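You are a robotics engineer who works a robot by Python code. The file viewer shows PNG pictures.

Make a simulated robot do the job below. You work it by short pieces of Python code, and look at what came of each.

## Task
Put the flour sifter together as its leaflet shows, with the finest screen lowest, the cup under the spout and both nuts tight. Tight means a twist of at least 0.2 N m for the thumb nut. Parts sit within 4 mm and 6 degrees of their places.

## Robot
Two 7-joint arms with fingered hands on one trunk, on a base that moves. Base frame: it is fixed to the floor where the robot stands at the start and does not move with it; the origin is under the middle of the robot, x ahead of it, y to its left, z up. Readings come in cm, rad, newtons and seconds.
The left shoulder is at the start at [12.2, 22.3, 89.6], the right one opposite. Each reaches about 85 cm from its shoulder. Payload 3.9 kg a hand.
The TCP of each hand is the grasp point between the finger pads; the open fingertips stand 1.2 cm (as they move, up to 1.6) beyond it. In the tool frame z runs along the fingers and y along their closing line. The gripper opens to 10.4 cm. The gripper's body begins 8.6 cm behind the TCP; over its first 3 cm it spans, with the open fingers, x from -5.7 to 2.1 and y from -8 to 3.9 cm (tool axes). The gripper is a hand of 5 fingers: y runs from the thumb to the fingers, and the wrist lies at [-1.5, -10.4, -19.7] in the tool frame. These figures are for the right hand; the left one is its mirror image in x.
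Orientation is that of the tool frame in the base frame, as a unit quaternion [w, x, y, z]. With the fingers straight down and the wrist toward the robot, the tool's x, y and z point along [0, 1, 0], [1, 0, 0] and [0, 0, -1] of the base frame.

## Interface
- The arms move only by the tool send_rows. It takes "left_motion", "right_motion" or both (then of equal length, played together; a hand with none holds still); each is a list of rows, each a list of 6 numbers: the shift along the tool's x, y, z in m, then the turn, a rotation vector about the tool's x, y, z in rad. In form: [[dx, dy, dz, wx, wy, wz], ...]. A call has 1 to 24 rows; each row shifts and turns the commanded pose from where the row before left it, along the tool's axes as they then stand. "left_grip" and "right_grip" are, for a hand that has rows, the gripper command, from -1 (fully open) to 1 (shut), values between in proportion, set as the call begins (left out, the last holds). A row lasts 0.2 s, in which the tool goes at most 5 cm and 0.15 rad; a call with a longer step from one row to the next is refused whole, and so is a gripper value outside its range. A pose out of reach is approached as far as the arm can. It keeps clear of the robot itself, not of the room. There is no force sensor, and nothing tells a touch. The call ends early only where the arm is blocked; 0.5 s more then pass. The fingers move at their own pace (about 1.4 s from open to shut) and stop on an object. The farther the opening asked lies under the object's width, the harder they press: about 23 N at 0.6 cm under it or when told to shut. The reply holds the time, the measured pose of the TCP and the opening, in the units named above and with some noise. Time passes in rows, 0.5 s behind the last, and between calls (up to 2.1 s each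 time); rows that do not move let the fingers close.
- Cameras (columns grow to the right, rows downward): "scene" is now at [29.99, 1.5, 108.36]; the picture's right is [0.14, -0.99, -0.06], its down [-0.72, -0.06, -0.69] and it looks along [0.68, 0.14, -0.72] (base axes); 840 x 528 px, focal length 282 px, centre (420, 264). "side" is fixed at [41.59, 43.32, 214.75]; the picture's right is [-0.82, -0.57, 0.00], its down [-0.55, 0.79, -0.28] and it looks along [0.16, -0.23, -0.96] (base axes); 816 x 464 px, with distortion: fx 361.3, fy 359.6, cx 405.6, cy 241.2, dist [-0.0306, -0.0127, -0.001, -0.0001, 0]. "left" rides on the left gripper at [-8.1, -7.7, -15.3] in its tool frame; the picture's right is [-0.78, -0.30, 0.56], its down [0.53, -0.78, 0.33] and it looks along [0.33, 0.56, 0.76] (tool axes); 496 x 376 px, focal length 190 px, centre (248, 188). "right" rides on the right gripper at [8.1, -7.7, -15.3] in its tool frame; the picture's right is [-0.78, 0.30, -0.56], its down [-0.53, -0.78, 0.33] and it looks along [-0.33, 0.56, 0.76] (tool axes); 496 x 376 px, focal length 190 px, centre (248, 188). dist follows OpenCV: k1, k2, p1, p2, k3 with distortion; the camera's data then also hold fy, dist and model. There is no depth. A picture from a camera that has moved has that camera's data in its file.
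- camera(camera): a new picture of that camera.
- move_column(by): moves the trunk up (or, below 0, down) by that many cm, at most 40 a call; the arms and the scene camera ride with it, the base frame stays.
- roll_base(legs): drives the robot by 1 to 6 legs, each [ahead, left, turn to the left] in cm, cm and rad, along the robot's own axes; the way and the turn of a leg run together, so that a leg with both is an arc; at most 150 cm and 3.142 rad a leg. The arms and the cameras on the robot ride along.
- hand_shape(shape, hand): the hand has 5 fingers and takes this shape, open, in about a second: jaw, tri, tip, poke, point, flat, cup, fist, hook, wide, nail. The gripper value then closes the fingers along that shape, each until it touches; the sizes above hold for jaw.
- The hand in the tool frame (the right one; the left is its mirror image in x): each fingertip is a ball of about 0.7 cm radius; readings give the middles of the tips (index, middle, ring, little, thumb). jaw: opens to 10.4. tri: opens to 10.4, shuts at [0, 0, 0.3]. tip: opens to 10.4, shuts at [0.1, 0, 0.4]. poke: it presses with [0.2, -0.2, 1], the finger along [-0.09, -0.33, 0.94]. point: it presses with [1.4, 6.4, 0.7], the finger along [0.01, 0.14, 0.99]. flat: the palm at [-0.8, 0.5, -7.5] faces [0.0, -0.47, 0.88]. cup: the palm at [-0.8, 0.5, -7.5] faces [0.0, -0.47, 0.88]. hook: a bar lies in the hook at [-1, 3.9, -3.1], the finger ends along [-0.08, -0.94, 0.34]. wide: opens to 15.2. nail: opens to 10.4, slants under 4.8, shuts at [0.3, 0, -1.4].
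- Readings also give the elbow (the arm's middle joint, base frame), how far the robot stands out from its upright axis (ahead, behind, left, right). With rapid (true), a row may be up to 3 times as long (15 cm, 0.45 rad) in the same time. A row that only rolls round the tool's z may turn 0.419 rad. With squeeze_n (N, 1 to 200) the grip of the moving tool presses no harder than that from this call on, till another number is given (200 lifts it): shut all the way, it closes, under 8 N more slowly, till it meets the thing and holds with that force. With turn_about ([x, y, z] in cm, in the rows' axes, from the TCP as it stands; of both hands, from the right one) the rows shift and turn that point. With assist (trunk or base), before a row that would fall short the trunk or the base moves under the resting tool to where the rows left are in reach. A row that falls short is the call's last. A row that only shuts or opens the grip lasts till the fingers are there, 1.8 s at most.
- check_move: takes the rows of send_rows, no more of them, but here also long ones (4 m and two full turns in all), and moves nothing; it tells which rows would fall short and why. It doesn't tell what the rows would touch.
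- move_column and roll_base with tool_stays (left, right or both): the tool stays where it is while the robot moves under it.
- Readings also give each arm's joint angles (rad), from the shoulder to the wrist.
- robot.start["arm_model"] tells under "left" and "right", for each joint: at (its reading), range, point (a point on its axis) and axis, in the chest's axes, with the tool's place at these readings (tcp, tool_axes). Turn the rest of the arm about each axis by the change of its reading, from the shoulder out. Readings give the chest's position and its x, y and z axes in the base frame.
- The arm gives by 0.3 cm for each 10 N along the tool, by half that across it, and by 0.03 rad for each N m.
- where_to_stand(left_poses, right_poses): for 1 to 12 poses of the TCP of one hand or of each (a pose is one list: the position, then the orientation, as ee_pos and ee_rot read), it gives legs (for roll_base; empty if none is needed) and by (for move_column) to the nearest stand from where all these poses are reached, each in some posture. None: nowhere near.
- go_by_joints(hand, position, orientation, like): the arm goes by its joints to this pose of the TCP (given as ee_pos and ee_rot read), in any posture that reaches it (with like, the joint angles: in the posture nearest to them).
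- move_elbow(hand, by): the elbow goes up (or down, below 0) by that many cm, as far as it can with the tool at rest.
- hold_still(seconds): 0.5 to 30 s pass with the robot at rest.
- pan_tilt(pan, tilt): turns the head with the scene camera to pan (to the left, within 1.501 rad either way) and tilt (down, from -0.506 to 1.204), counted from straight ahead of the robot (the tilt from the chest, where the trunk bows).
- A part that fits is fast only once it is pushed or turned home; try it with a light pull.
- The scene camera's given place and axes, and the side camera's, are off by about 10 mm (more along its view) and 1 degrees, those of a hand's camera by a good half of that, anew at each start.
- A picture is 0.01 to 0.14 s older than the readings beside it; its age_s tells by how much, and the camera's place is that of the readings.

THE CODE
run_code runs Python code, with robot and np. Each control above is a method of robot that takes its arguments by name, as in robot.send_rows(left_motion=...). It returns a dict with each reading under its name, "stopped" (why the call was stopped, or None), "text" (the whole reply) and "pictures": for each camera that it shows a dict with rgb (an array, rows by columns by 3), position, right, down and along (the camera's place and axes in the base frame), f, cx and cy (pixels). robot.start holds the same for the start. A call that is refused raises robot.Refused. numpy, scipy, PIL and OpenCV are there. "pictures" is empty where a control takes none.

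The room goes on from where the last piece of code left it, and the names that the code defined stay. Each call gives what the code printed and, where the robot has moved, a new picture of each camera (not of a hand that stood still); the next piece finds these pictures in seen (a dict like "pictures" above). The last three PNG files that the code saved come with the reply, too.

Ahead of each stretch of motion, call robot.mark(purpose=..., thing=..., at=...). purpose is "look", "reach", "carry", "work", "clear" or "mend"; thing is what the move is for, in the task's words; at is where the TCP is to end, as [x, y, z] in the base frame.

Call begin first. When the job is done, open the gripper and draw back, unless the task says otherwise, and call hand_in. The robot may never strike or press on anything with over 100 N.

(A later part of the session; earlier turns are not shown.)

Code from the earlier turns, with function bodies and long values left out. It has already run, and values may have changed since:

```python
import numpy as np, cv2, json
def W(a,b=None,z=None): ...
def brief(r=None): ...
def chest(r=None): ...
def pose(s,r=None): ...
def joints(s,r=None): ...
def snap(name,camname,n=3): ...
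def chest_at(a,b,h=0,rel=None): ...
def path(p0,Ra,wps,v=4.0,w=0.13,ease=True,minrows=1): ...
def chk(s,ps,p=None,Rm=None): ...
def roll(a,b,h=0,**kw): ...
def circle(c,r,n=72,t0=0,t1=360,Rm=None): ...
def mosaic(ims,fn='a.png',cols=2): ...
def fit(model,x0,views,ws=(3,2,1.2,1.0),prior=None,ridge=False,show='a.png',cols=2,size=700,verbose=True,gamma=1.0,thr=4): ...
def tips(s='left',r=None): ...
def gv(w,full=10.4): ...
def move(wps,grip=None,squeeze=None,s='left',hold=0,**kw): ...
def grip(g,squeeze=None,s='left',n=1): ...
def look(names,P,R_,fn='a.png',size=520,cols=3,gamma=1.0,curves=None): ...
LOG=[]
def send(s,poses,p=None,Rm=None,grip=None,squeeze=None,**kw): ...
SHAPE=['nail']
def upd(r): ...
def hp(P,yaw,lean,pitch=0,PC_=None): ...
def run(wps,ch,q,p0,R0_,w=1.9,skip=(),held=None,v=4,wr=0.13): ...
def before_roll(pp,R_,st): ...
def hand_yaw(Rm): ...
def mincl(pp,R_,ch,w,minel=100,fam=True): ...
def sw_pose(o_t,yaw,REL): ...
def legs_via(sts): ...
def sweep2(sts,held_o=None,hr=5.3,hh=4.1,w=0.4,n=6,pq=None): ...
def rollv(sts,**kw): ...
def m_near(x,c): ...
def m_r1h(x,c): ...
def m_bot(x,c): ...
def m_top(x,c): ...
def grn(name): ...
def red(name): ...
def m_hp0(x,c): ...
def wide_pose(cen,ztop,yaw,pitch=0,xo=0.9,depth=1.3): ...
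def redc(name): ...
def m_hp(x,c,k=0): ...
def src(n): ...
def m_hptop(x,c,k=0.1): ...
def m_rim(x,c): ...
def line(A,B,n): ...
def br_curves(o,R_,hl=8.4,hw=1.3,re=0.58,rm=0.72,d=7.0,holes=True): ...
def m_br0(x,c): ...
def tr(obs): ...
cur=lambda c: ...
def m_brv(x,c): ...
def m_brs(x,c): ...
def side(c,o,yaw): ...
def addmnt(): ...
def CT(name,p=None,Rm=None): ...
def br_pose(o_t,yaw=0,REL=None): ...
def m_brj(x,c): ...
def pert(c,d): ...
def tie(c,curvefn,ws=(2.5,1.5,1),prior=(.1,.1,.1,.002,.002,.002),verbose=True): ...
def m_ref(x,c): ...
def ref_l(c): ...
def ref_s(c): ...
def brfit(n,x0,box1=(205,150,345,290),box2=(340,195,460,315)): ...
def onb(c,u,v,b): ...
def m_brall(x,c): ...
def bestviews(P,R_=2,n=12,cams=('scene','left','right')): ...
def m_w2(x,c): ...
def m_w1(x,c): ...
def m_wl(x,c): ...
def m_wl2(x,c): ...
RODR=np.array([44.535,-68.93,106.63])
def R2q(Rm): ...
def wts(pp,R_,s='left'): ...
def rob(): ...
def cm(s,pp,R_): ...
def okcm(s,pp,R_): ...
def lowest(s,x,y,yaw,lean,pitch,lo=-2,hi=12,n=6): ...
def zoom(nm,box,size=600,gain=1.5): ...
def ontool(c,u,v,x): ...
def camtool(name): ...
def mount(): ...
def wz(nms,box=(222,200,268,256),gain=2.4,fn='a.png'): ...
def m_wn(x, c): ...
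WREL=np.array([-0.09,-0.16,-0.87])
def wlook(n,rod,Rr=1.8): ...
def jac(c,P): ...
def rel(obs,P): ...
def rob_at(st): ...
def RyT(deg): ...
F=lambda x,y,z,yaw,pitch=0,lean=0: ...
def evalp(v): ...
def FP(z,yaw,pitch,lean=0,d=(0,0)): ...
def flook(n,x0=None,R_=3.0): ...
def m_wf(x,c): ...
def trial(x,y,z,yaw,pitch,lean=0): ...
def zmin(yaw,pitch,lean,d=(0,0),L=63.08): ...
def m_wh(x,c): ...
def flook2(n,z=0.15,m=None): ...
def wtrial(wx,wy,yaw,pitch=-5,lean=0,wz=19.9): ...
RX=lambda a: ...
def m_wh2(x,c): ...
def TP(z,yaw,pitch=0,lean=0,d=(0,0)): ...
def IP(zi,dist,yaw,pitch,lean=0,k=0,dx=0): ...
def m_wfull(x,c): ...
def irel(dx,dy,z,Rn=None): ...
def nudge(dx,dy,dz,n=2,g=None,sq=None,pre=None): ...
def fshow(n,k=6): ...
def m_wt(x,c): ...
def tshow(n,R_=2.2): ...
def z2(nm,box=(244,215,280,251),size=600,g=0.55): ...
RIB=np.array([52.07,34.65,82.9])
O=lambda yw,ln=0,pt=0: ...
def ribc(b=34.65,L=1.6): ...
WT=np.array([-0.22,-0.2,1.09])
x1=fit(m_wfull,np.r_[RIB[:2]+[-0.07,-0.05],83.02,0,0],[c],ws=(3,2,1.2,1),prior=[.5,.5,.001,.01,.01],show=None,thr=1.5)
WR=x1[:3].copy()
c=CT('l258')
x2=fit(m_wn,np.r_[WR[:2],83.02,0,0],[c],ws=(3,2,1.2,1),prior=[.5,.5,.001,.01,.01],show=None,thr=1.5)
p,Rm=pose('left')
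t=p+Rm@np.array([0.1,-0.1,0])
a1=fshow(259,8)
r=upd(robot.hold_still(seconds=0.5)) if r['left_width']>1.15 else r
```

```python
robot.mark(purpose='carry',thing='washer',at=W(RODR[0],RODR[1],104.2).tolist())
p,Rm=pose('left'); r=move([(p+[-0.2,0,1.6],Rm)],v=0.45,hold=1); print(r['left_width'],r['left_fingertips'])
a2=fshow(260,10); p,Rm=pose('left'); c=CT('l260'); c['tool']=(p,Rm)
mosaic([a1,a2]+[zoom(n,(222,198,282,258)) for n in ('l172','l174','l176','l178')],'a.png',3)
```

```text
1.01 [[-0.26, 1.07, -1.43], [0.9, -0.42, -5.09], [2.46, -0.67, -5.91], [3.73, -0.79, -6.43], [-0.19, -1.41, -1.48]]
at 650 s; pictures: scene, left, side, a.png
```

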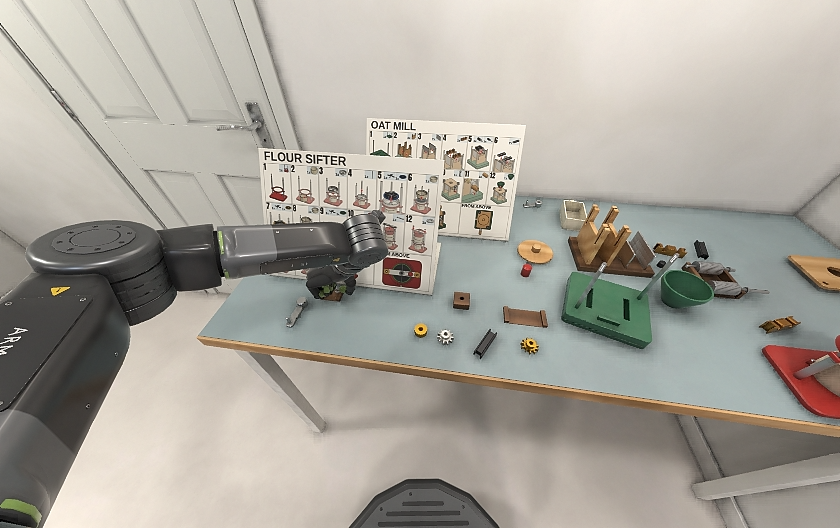

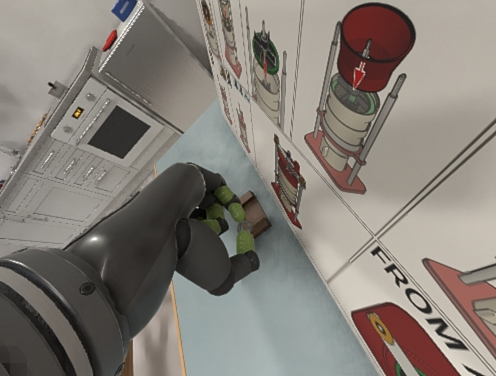

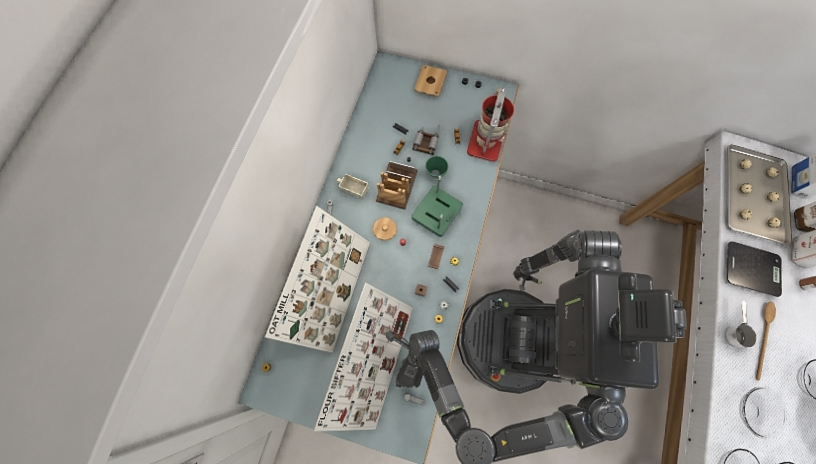

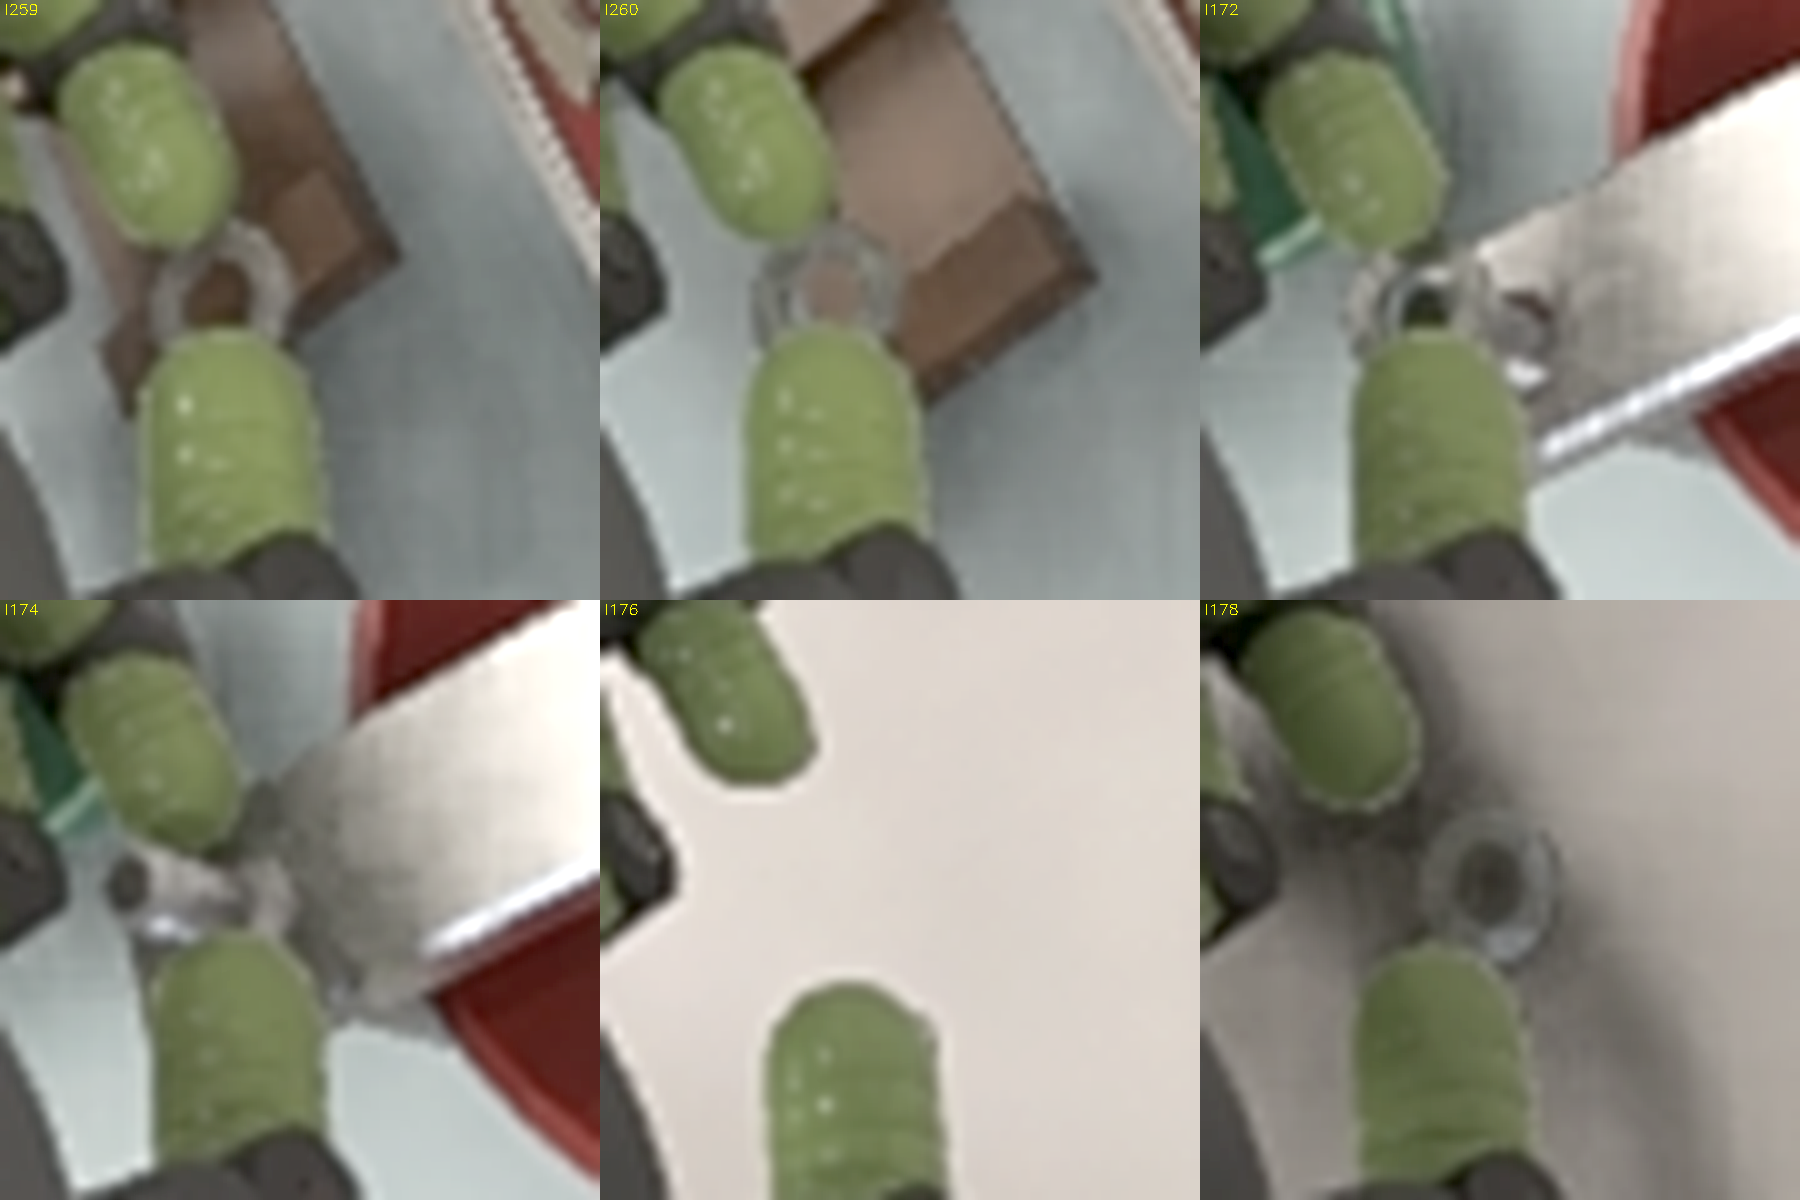

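```python
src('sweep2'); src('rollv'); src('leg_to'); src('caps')
for i in range(146,156):
    l=LOG[i]; print(i,l[2][0].round(1),l[3][0][0].round(1),l[3][-1][0].round(1),round(hand_yaw(l[3][-1][1]),0),l[4].round(2),len(l[3]))
p,Rm=pose('left'); c=CT('l260'); c['tool']=(p,Rm)
x3=fit(m_wn,np.r_[p+Rm@WREL,0,0],[c],ws=(3,2,1.2,1),prior=[.5,.5,.001,.01,.01],show=None,thr=1.5); print(Rm.T@(x3[:3]-p),WREL)
for st in ((9.6,-44,-0.66),(9.6,-40,-0.66),(10,-37,-0.66)):
  for yw in (20,2,-20,-40):
    pp,R_=hp(RODR+[0,0,0.6],yw,0,0,WREL); print(st,yw,mincl(pp,R_,chest_at(*st),1.0))
```

```text
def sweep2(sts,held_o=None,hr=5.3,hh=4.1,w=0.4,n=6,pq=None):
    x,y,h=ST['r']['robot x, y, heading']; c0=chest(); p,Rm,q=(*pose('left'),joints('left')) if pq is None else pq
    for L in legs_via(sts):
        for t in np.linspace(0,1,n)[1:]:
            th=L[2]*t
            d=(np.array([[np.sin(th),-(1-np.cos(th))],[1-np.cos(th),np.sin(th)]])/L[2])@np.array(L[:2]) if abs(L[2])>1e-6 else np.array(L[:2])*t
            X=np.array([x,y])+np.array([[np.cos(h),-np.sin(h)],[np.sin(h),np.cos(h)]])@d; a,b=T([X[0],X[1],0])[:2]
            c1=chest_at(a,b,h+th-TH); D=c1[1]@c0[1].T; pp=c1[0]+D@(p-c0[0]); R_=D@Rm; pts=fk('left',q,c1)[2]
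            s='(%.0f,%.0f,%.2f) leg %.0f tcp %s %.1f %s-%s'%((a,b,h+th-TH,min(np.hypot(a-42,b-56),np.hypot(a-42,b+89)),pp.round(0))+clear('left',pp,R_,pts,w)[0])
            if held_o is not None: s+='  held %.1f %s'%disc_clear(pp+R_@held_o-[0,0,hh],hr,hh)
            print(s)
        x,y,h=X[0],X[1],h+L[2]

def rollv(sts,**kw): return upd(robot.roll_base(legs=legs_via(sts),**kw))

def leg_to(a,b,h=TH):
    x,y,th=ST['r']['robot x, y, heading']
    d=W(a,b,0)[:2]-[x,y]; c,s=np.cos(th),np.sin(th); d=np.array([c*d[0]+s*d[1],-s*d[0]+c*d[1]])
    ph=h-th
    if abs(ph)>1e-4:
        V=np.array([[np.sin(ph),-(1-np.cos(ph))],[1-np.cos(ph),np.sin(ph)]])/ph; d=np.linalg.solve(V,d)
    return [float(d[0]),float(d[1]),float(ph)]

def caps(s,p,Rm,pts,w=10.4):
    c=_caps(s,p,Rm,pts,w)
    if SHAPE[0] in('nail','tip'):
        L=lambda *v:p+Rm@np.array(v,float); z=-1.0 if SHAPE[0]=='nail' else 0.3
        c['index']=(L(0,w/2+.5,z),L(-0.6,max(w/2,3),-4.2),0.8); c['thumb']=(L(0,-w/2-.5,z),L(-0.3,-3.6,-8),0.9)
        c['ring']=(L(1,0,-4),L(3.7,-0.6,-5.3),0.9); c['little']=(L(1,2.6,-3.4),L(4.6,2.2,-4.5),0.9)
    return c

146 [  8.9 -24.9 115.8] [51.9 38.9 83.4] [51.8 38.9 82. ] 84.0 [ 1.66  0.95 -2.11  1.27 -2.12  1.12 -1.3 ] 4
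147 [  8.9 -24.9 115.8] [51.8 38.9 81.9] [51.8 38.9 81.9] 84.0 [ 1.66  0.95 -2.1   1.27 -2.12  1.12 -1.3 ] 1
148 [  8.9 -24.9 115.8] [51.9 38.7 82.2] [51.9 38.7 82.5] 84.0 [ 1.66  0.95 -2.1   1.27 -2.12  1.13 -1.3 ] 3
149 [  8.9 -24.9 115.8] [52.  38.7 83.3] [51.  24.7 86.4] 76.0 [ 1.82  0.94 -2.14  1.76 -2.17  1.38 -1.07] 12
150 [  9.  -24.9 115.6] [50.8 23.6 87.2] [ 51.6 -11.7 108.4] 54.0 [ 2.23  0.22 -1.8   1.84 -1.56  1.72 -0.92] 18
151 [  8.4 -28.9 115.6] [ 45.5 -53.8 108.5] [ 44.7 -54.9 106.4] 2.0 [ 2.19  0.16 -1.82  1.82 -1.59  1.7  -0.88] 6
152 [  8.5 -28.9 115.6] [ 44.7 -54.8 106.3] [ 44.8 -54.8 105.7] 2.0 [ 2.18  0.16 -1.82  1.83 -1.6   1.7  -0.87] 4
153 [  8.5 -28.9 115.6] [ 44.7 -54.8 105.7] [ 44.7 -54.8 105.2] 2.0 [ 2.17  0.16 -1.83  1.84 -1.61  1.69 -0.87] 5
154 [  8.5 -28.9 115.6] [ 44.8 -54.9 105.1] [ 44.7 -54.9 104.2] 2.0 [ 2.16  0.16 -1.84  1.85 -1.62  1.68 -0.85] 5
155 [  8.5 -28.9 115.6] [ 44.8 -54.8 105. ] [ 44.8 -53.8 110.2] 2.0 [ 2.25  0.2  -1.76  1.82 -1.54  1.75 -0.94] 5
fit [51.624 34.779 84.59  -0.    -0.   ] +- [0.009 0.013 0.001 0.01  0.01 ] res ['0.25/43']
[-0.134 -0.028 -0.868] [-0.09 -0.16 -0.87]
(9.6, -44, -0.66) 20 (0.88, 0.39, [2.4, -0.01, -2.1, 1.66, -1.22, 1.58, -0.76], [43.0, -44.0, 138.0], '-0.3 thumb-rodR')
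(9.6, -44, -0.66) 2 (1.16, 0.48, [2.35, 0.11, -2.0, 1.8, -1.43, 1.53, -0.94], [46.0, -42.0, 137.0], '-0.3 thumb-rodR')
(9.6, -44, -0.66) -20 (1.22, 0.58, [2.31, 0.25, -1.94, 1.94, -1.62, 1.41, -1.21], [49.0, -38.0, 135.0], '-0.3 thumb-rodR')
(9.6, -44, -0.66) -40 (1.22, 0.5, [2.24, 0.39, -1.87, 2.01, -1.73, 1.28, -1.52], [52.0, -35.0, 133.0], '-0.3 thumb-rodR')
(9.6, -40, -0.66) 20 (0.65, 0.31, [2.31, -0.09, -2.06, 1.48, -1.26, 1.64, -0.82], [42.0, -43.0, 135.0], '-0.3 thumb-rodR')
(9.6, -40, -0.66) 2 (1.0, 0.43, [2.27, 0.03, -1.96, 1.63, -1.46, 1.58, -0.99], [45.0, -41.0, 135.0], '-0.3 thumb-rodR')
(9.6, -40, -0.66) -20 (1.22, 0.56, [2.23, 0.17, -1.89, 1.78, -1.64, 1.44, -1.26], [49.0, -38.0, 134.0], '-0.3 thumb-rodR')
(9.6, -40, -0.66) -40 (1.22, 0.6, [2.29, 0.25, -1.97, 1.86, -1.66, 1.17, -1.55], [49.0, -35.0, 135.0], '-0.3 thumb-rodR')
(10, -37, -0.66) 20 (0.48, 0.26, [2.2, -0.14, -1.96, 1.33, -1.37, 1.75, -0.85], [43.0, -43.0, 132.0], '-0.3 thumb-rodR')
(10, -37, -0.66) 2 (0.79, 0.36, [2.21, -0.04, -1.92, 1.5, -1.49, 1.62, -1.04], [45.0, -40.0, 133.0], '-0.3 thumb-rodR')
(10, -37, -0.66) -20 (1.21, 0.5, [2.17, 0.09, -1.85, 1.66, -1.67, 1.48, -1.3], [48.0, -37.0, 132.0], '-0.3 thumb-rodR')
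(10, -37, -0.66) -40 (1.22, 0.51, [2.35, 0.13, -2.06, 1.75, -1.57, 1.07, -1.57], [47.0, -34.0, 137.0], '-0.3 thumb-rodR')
at 650 s; pictures: none, as the robot has not moved
```

```python
WREL2=np.array([-0.11,-0.08,-0.87]); STR=(9.6,-42,-0.66)
ph,Rh=hp(RODR+[0.5,0.8,3.6],0,0,0,WREL2); pb,Rb=before_roll(ph,Rh,STR); print(pb,hand_yaw(Rb))
p,Rm=pose('left'); wps=[([49.5,33,90],O(76)),([49,26,100],O(62)),(pb,Rb)]
qe,pe,s=run(wps,chest(),joints('left'),p,Rm,w=1.0,v=2.4,wr=0.08); print(s)
ps=path(p,Rm,wps,v=2.4,w=0.08); print(len(ps),chk('left',ps))
sweep2([STR],w=1.0,n=9,pq=(pb,Rb,qe))
```

```text
[ 45.74   15.836 109.36 ] 46.75335608267515
n15 err0.000 mg0.00(j6) q6 1.77..2.01 dq0.07 cl 3.7 cam-leafA qend [ 1.96  0.18 -1.51  1.73 -1.78  2.01 -1.05] el [ 31.  39. 126.]
15 every row is in reach
(6,2,0.05) leg 65 tcp [ 49.   6. 109.] 17.6 index-leafA
(8,-4,-0.05) leg 69 tcp [ 52.  -5. 109.] 16.5 thumb-grodL
(10,-10,-0.15) leg 73 tcp [ 54. -15. 109.] 10.9 thumb-grodL
(11,-16,-0.25) leg 79 tcp [ 54. -26. 109.] 12.7 index-grodR
(12,-23,-0.35) leg 73 tcp [ 53. -37. 109.] 12.1 index-grodR
(12,-29,-0.46) leg 67 tcp [ 52. -48. 109.] 8.8 thumb-rodL
(11,-36,-0.56) leg 62 tcp [ 49. -58. 109.] 4.5 thumb-rodL
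(10,-42,-0.66) leg 57 tcp [ 45. -68. 109.] 2.5 thumb-rodR
at 650 s; pictures: scene, side
```

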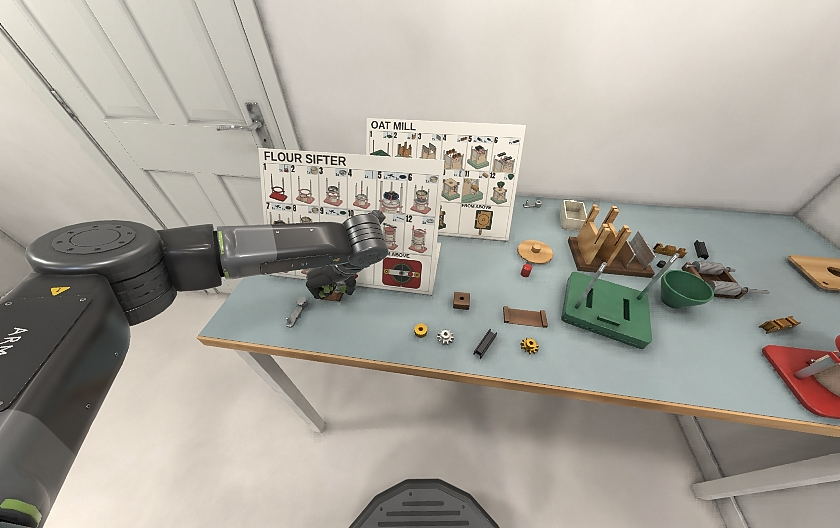

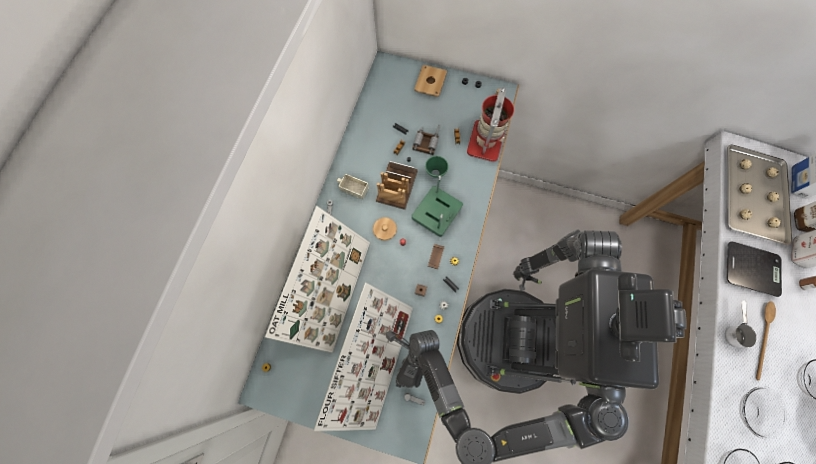

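```python
p,Rm=pose('left'); r=send('left',ps,p,Rm); print(r['left_width'],joints('left').round(2),pose('left')[0])
a1=fshow(261,6)
if r['left_width']>0.7 and not r['stopped']:
    r=roll(*STR); brief()
    c,cs,o=wlook(262,RODR,3.5)
```

```text
1.01 [ 2.18  0.18 -1.75  1.72 -1.57  1.77 -1.04] [ 45.996  15.995 109.45 ]
t 656.9 robot a,b [  9.382 -41.89 ] h -0.357 trunk [-27.1, 12.0] out [49.4, 38.4, 31.5, 40.5] head [-0.002, 0.749]
  left T [ 44.772 -68.442 109.5  ] w 1.01 nail q [2.185, 0.175, -1.752, 1.724, -1.576, 1.768, -1.038] elbowT [ 49.302 -40.367 132.68 ]
  right T [-12.217 -62.066  34.43 ] w 10.37 jaw q [-0.225, 0.372, -0.649, 0.733, 0.445, -0.469, 0.567] elbowT [-14.865 -64.832  85.35 ]
pred [ 44.613 -68.53  110.37 ] [0.078 0.4   3.74 ]
at 657 s; pictures: scene, right, left, side, a.png
```

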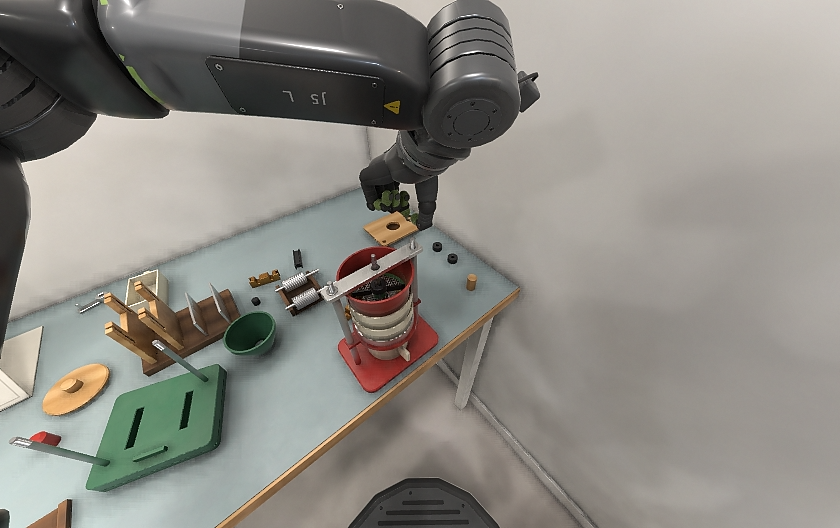

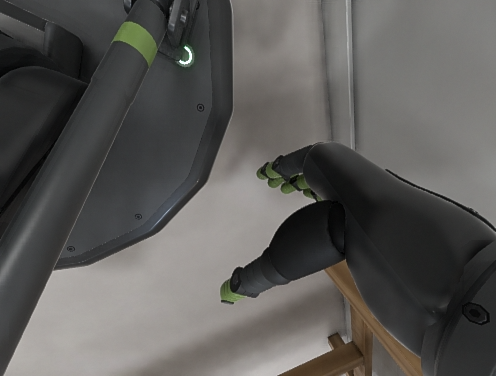

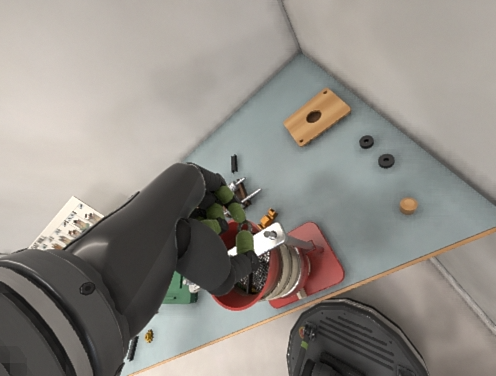

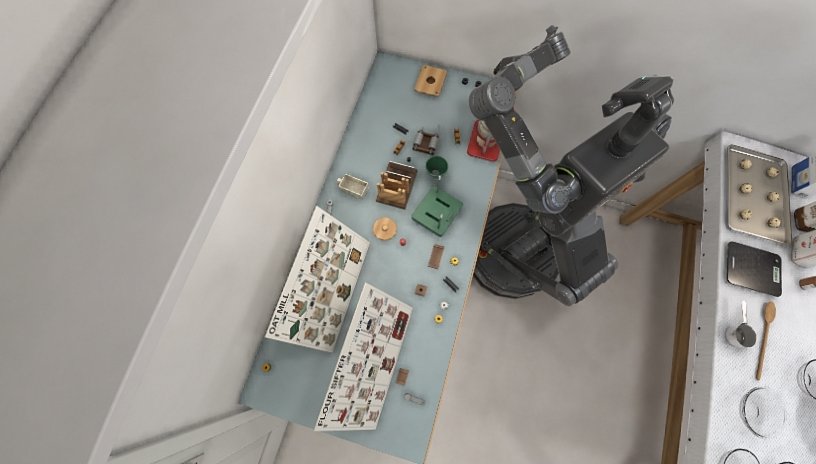

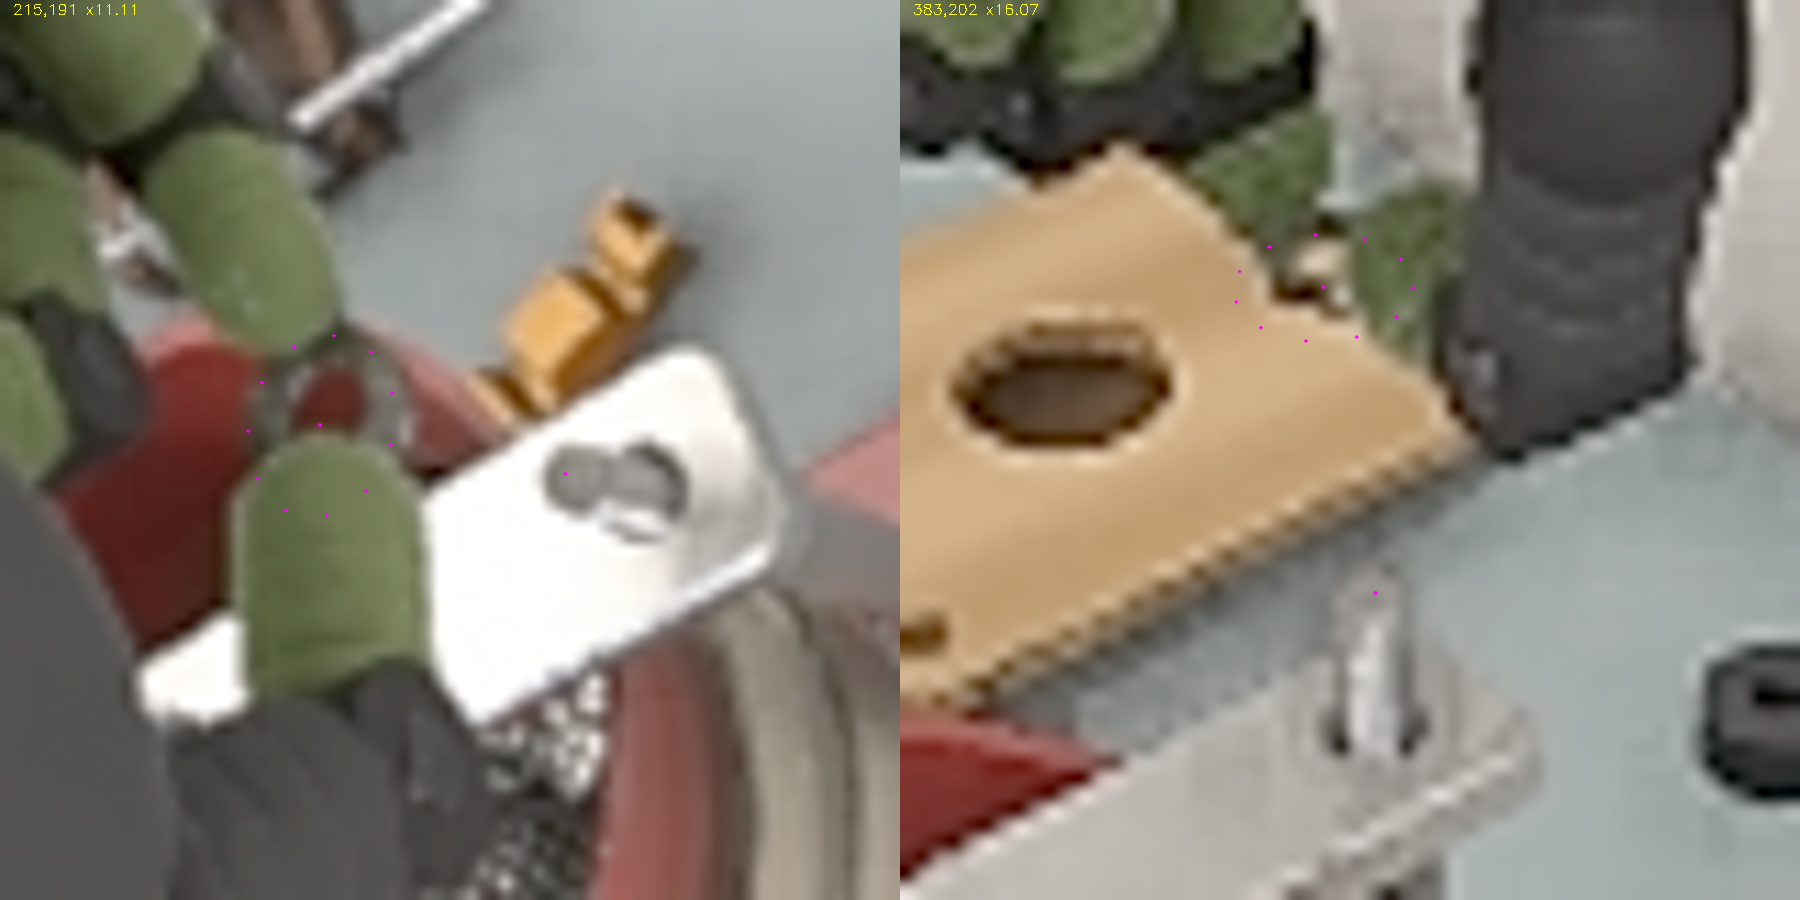

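```python
d,res,sd=rel([(c,(0.1,-1.8)),(cs,(-0.1,-1.3))],o); print(d,res,sd)
p,Rm=pose('left'); WRL=Rm.T@(o+d-p); print(WRL)
r=move([hp(RODR+[0,0,0.75],0,0,0,WRL)],v=0.7,hold=2)
WREL_OLD=WREL.copy(); WREL=WRL.copy()
c,cs,o=wlook(263,RODR,1.8)
```

```text
[ 0.132 -0.113  0.08 ] [-0.101 -0.073  0.136  0.121] [0.035 0.029 0.047]
[-0.201 -0.026 -0.951]
pred [ 44.531 -68.951 107.371] [-0.004 -0.021  0.741]
at 659 s; pictures: scene, left, side, a.png
```

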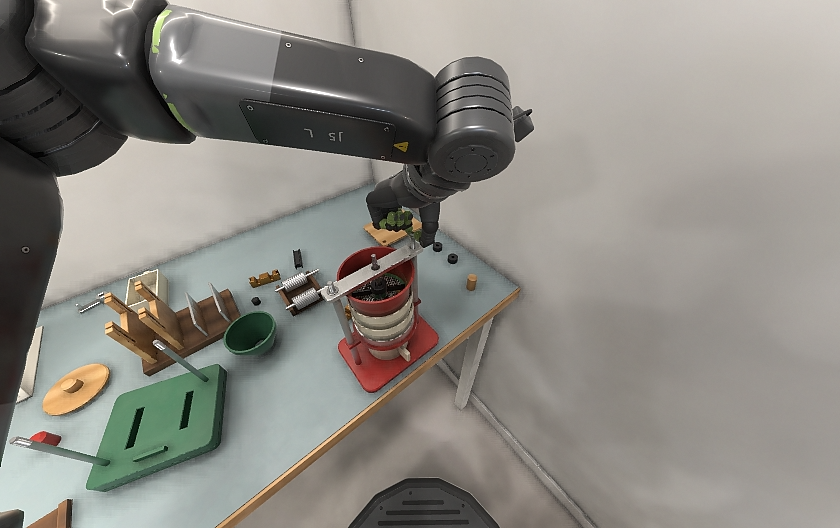

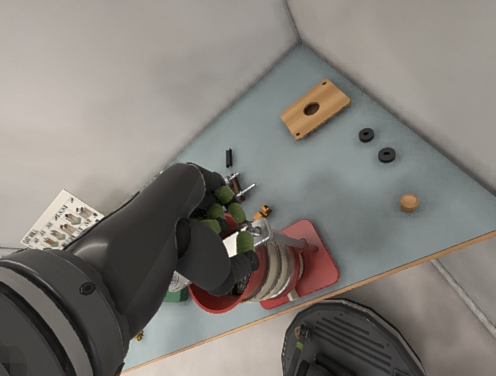

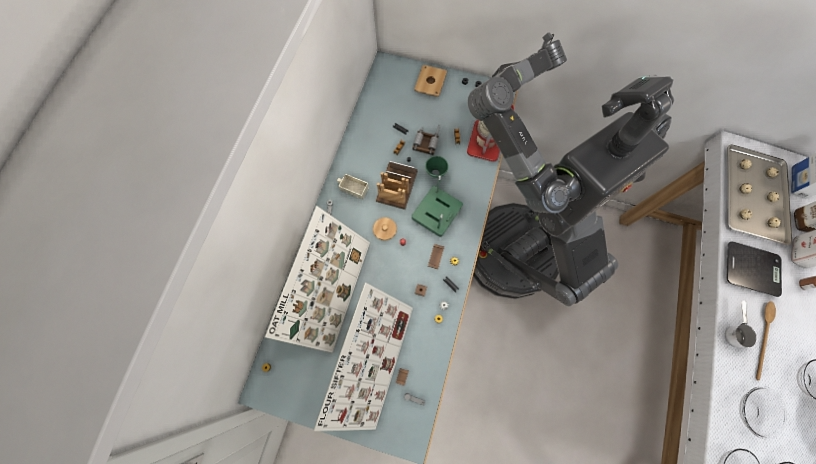

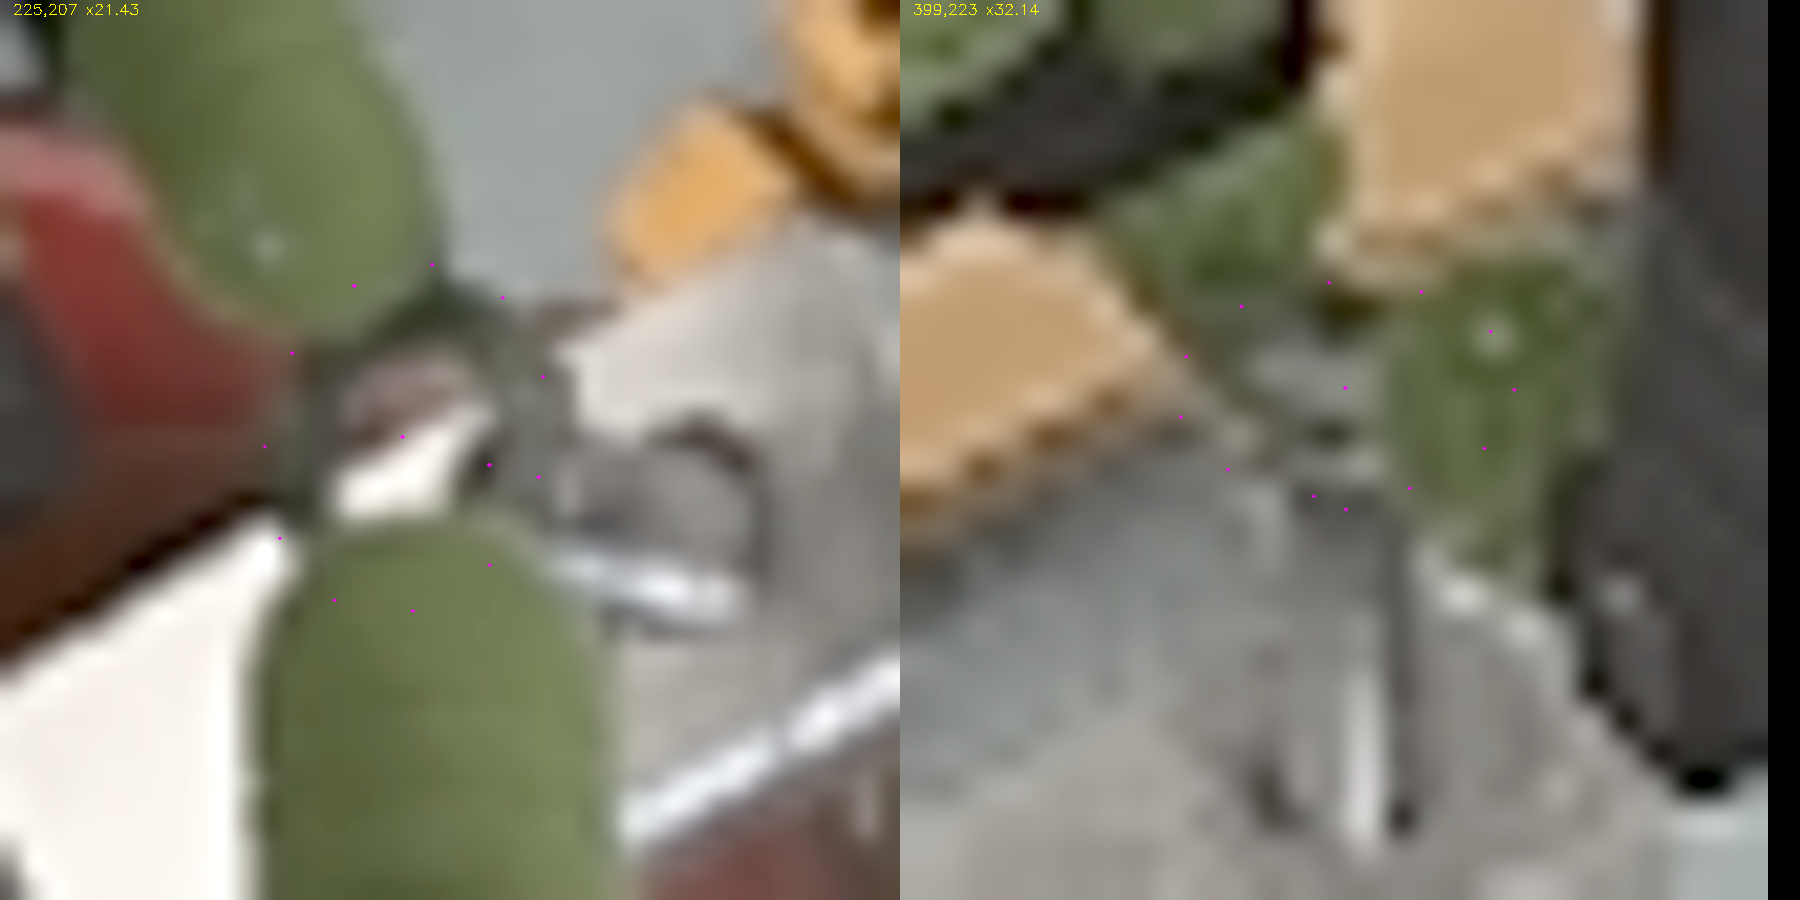

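```python
d,res,sd=rel([(c,(-4.1,-1.95)),(cs,(0.06,-3.9))],RODR); print(d,res,sd)
p,Rm=pose('left'); r=move([(p+[-d[0],-d[1],-0.3],Rm),(p+[-d[0],-d[1],-d[2]+0.05],Rm)],v=0.25,hold=2)
c,cs,o=wlook(264,RODR,1.8); print(r['left_width'],r['left_fingertips'])
```

```text
[ 0.046 -0.045  0.757] [ 0.106  0.087 -0.153 -0.141] [0.036 0.031 0.052]
pred [ 44.461 -68.906 106.491] [-0.074  0.024 -0.139]
1.01 [[-0.26, 1.07, -1.43], [0.9, -0.42, -5.09], [2.46, -0.67, -5.91], [3.73, -0.79, -6.43], [-0.19, -1.41, -1.48]]
at 660 s; pictures: scene, left, side, a.png
```

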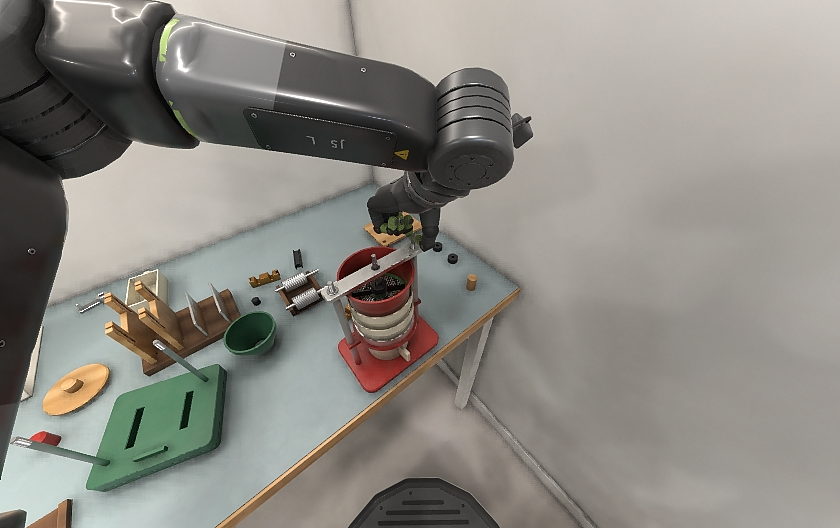

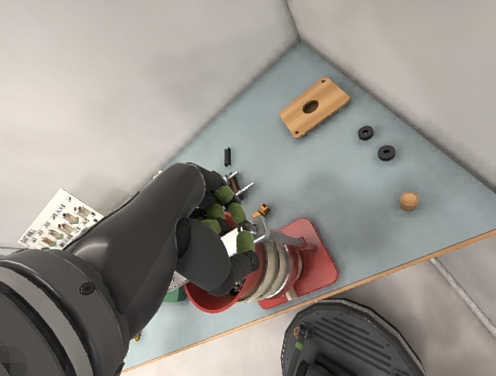

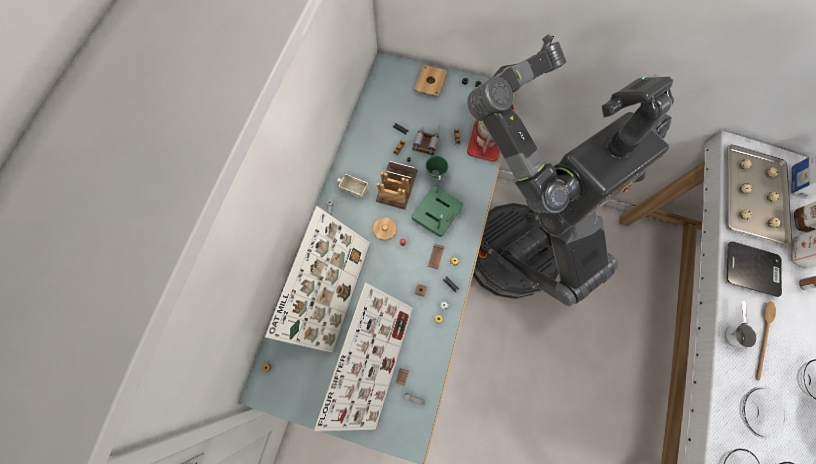

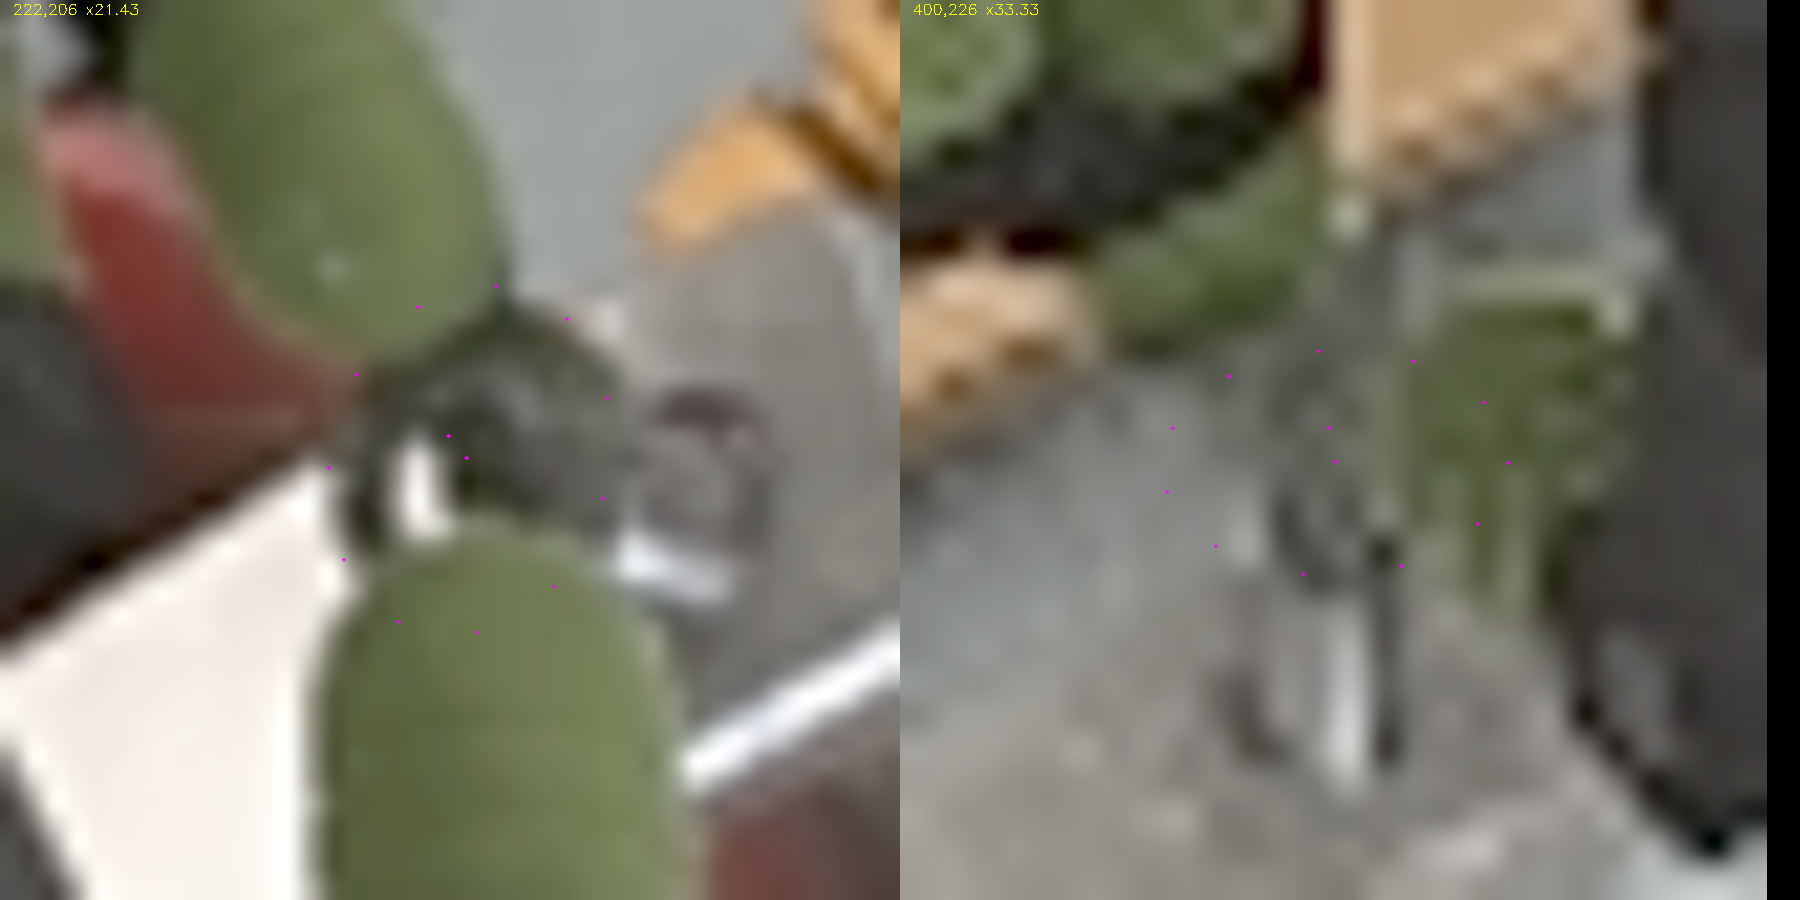

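```python
p,Rm=pose('left'); r=move([(p+[0.0,0.0,-0.55],Rm)],v=0.15,hold=1)
c,cs,o=wlook(265,RODR,1.8); print(r['left_width'],r['left_fingertips'],pose('left')[0])
```

```text
pred [ 44.515 -68.903 106.061] [-0.02   0.027 -0.569]
0.97 [[-0.28, 1.16, -1.35], [0.9, -0.42, -5.09], [2.46, -0.67, -5.91], [3.73, -0.79, -6.43], [-0.16, -1.34, -1.6]] [ 44.538 -68.702 105.11 ]
at 662 s; pictures: scene, left, side, a.png
```

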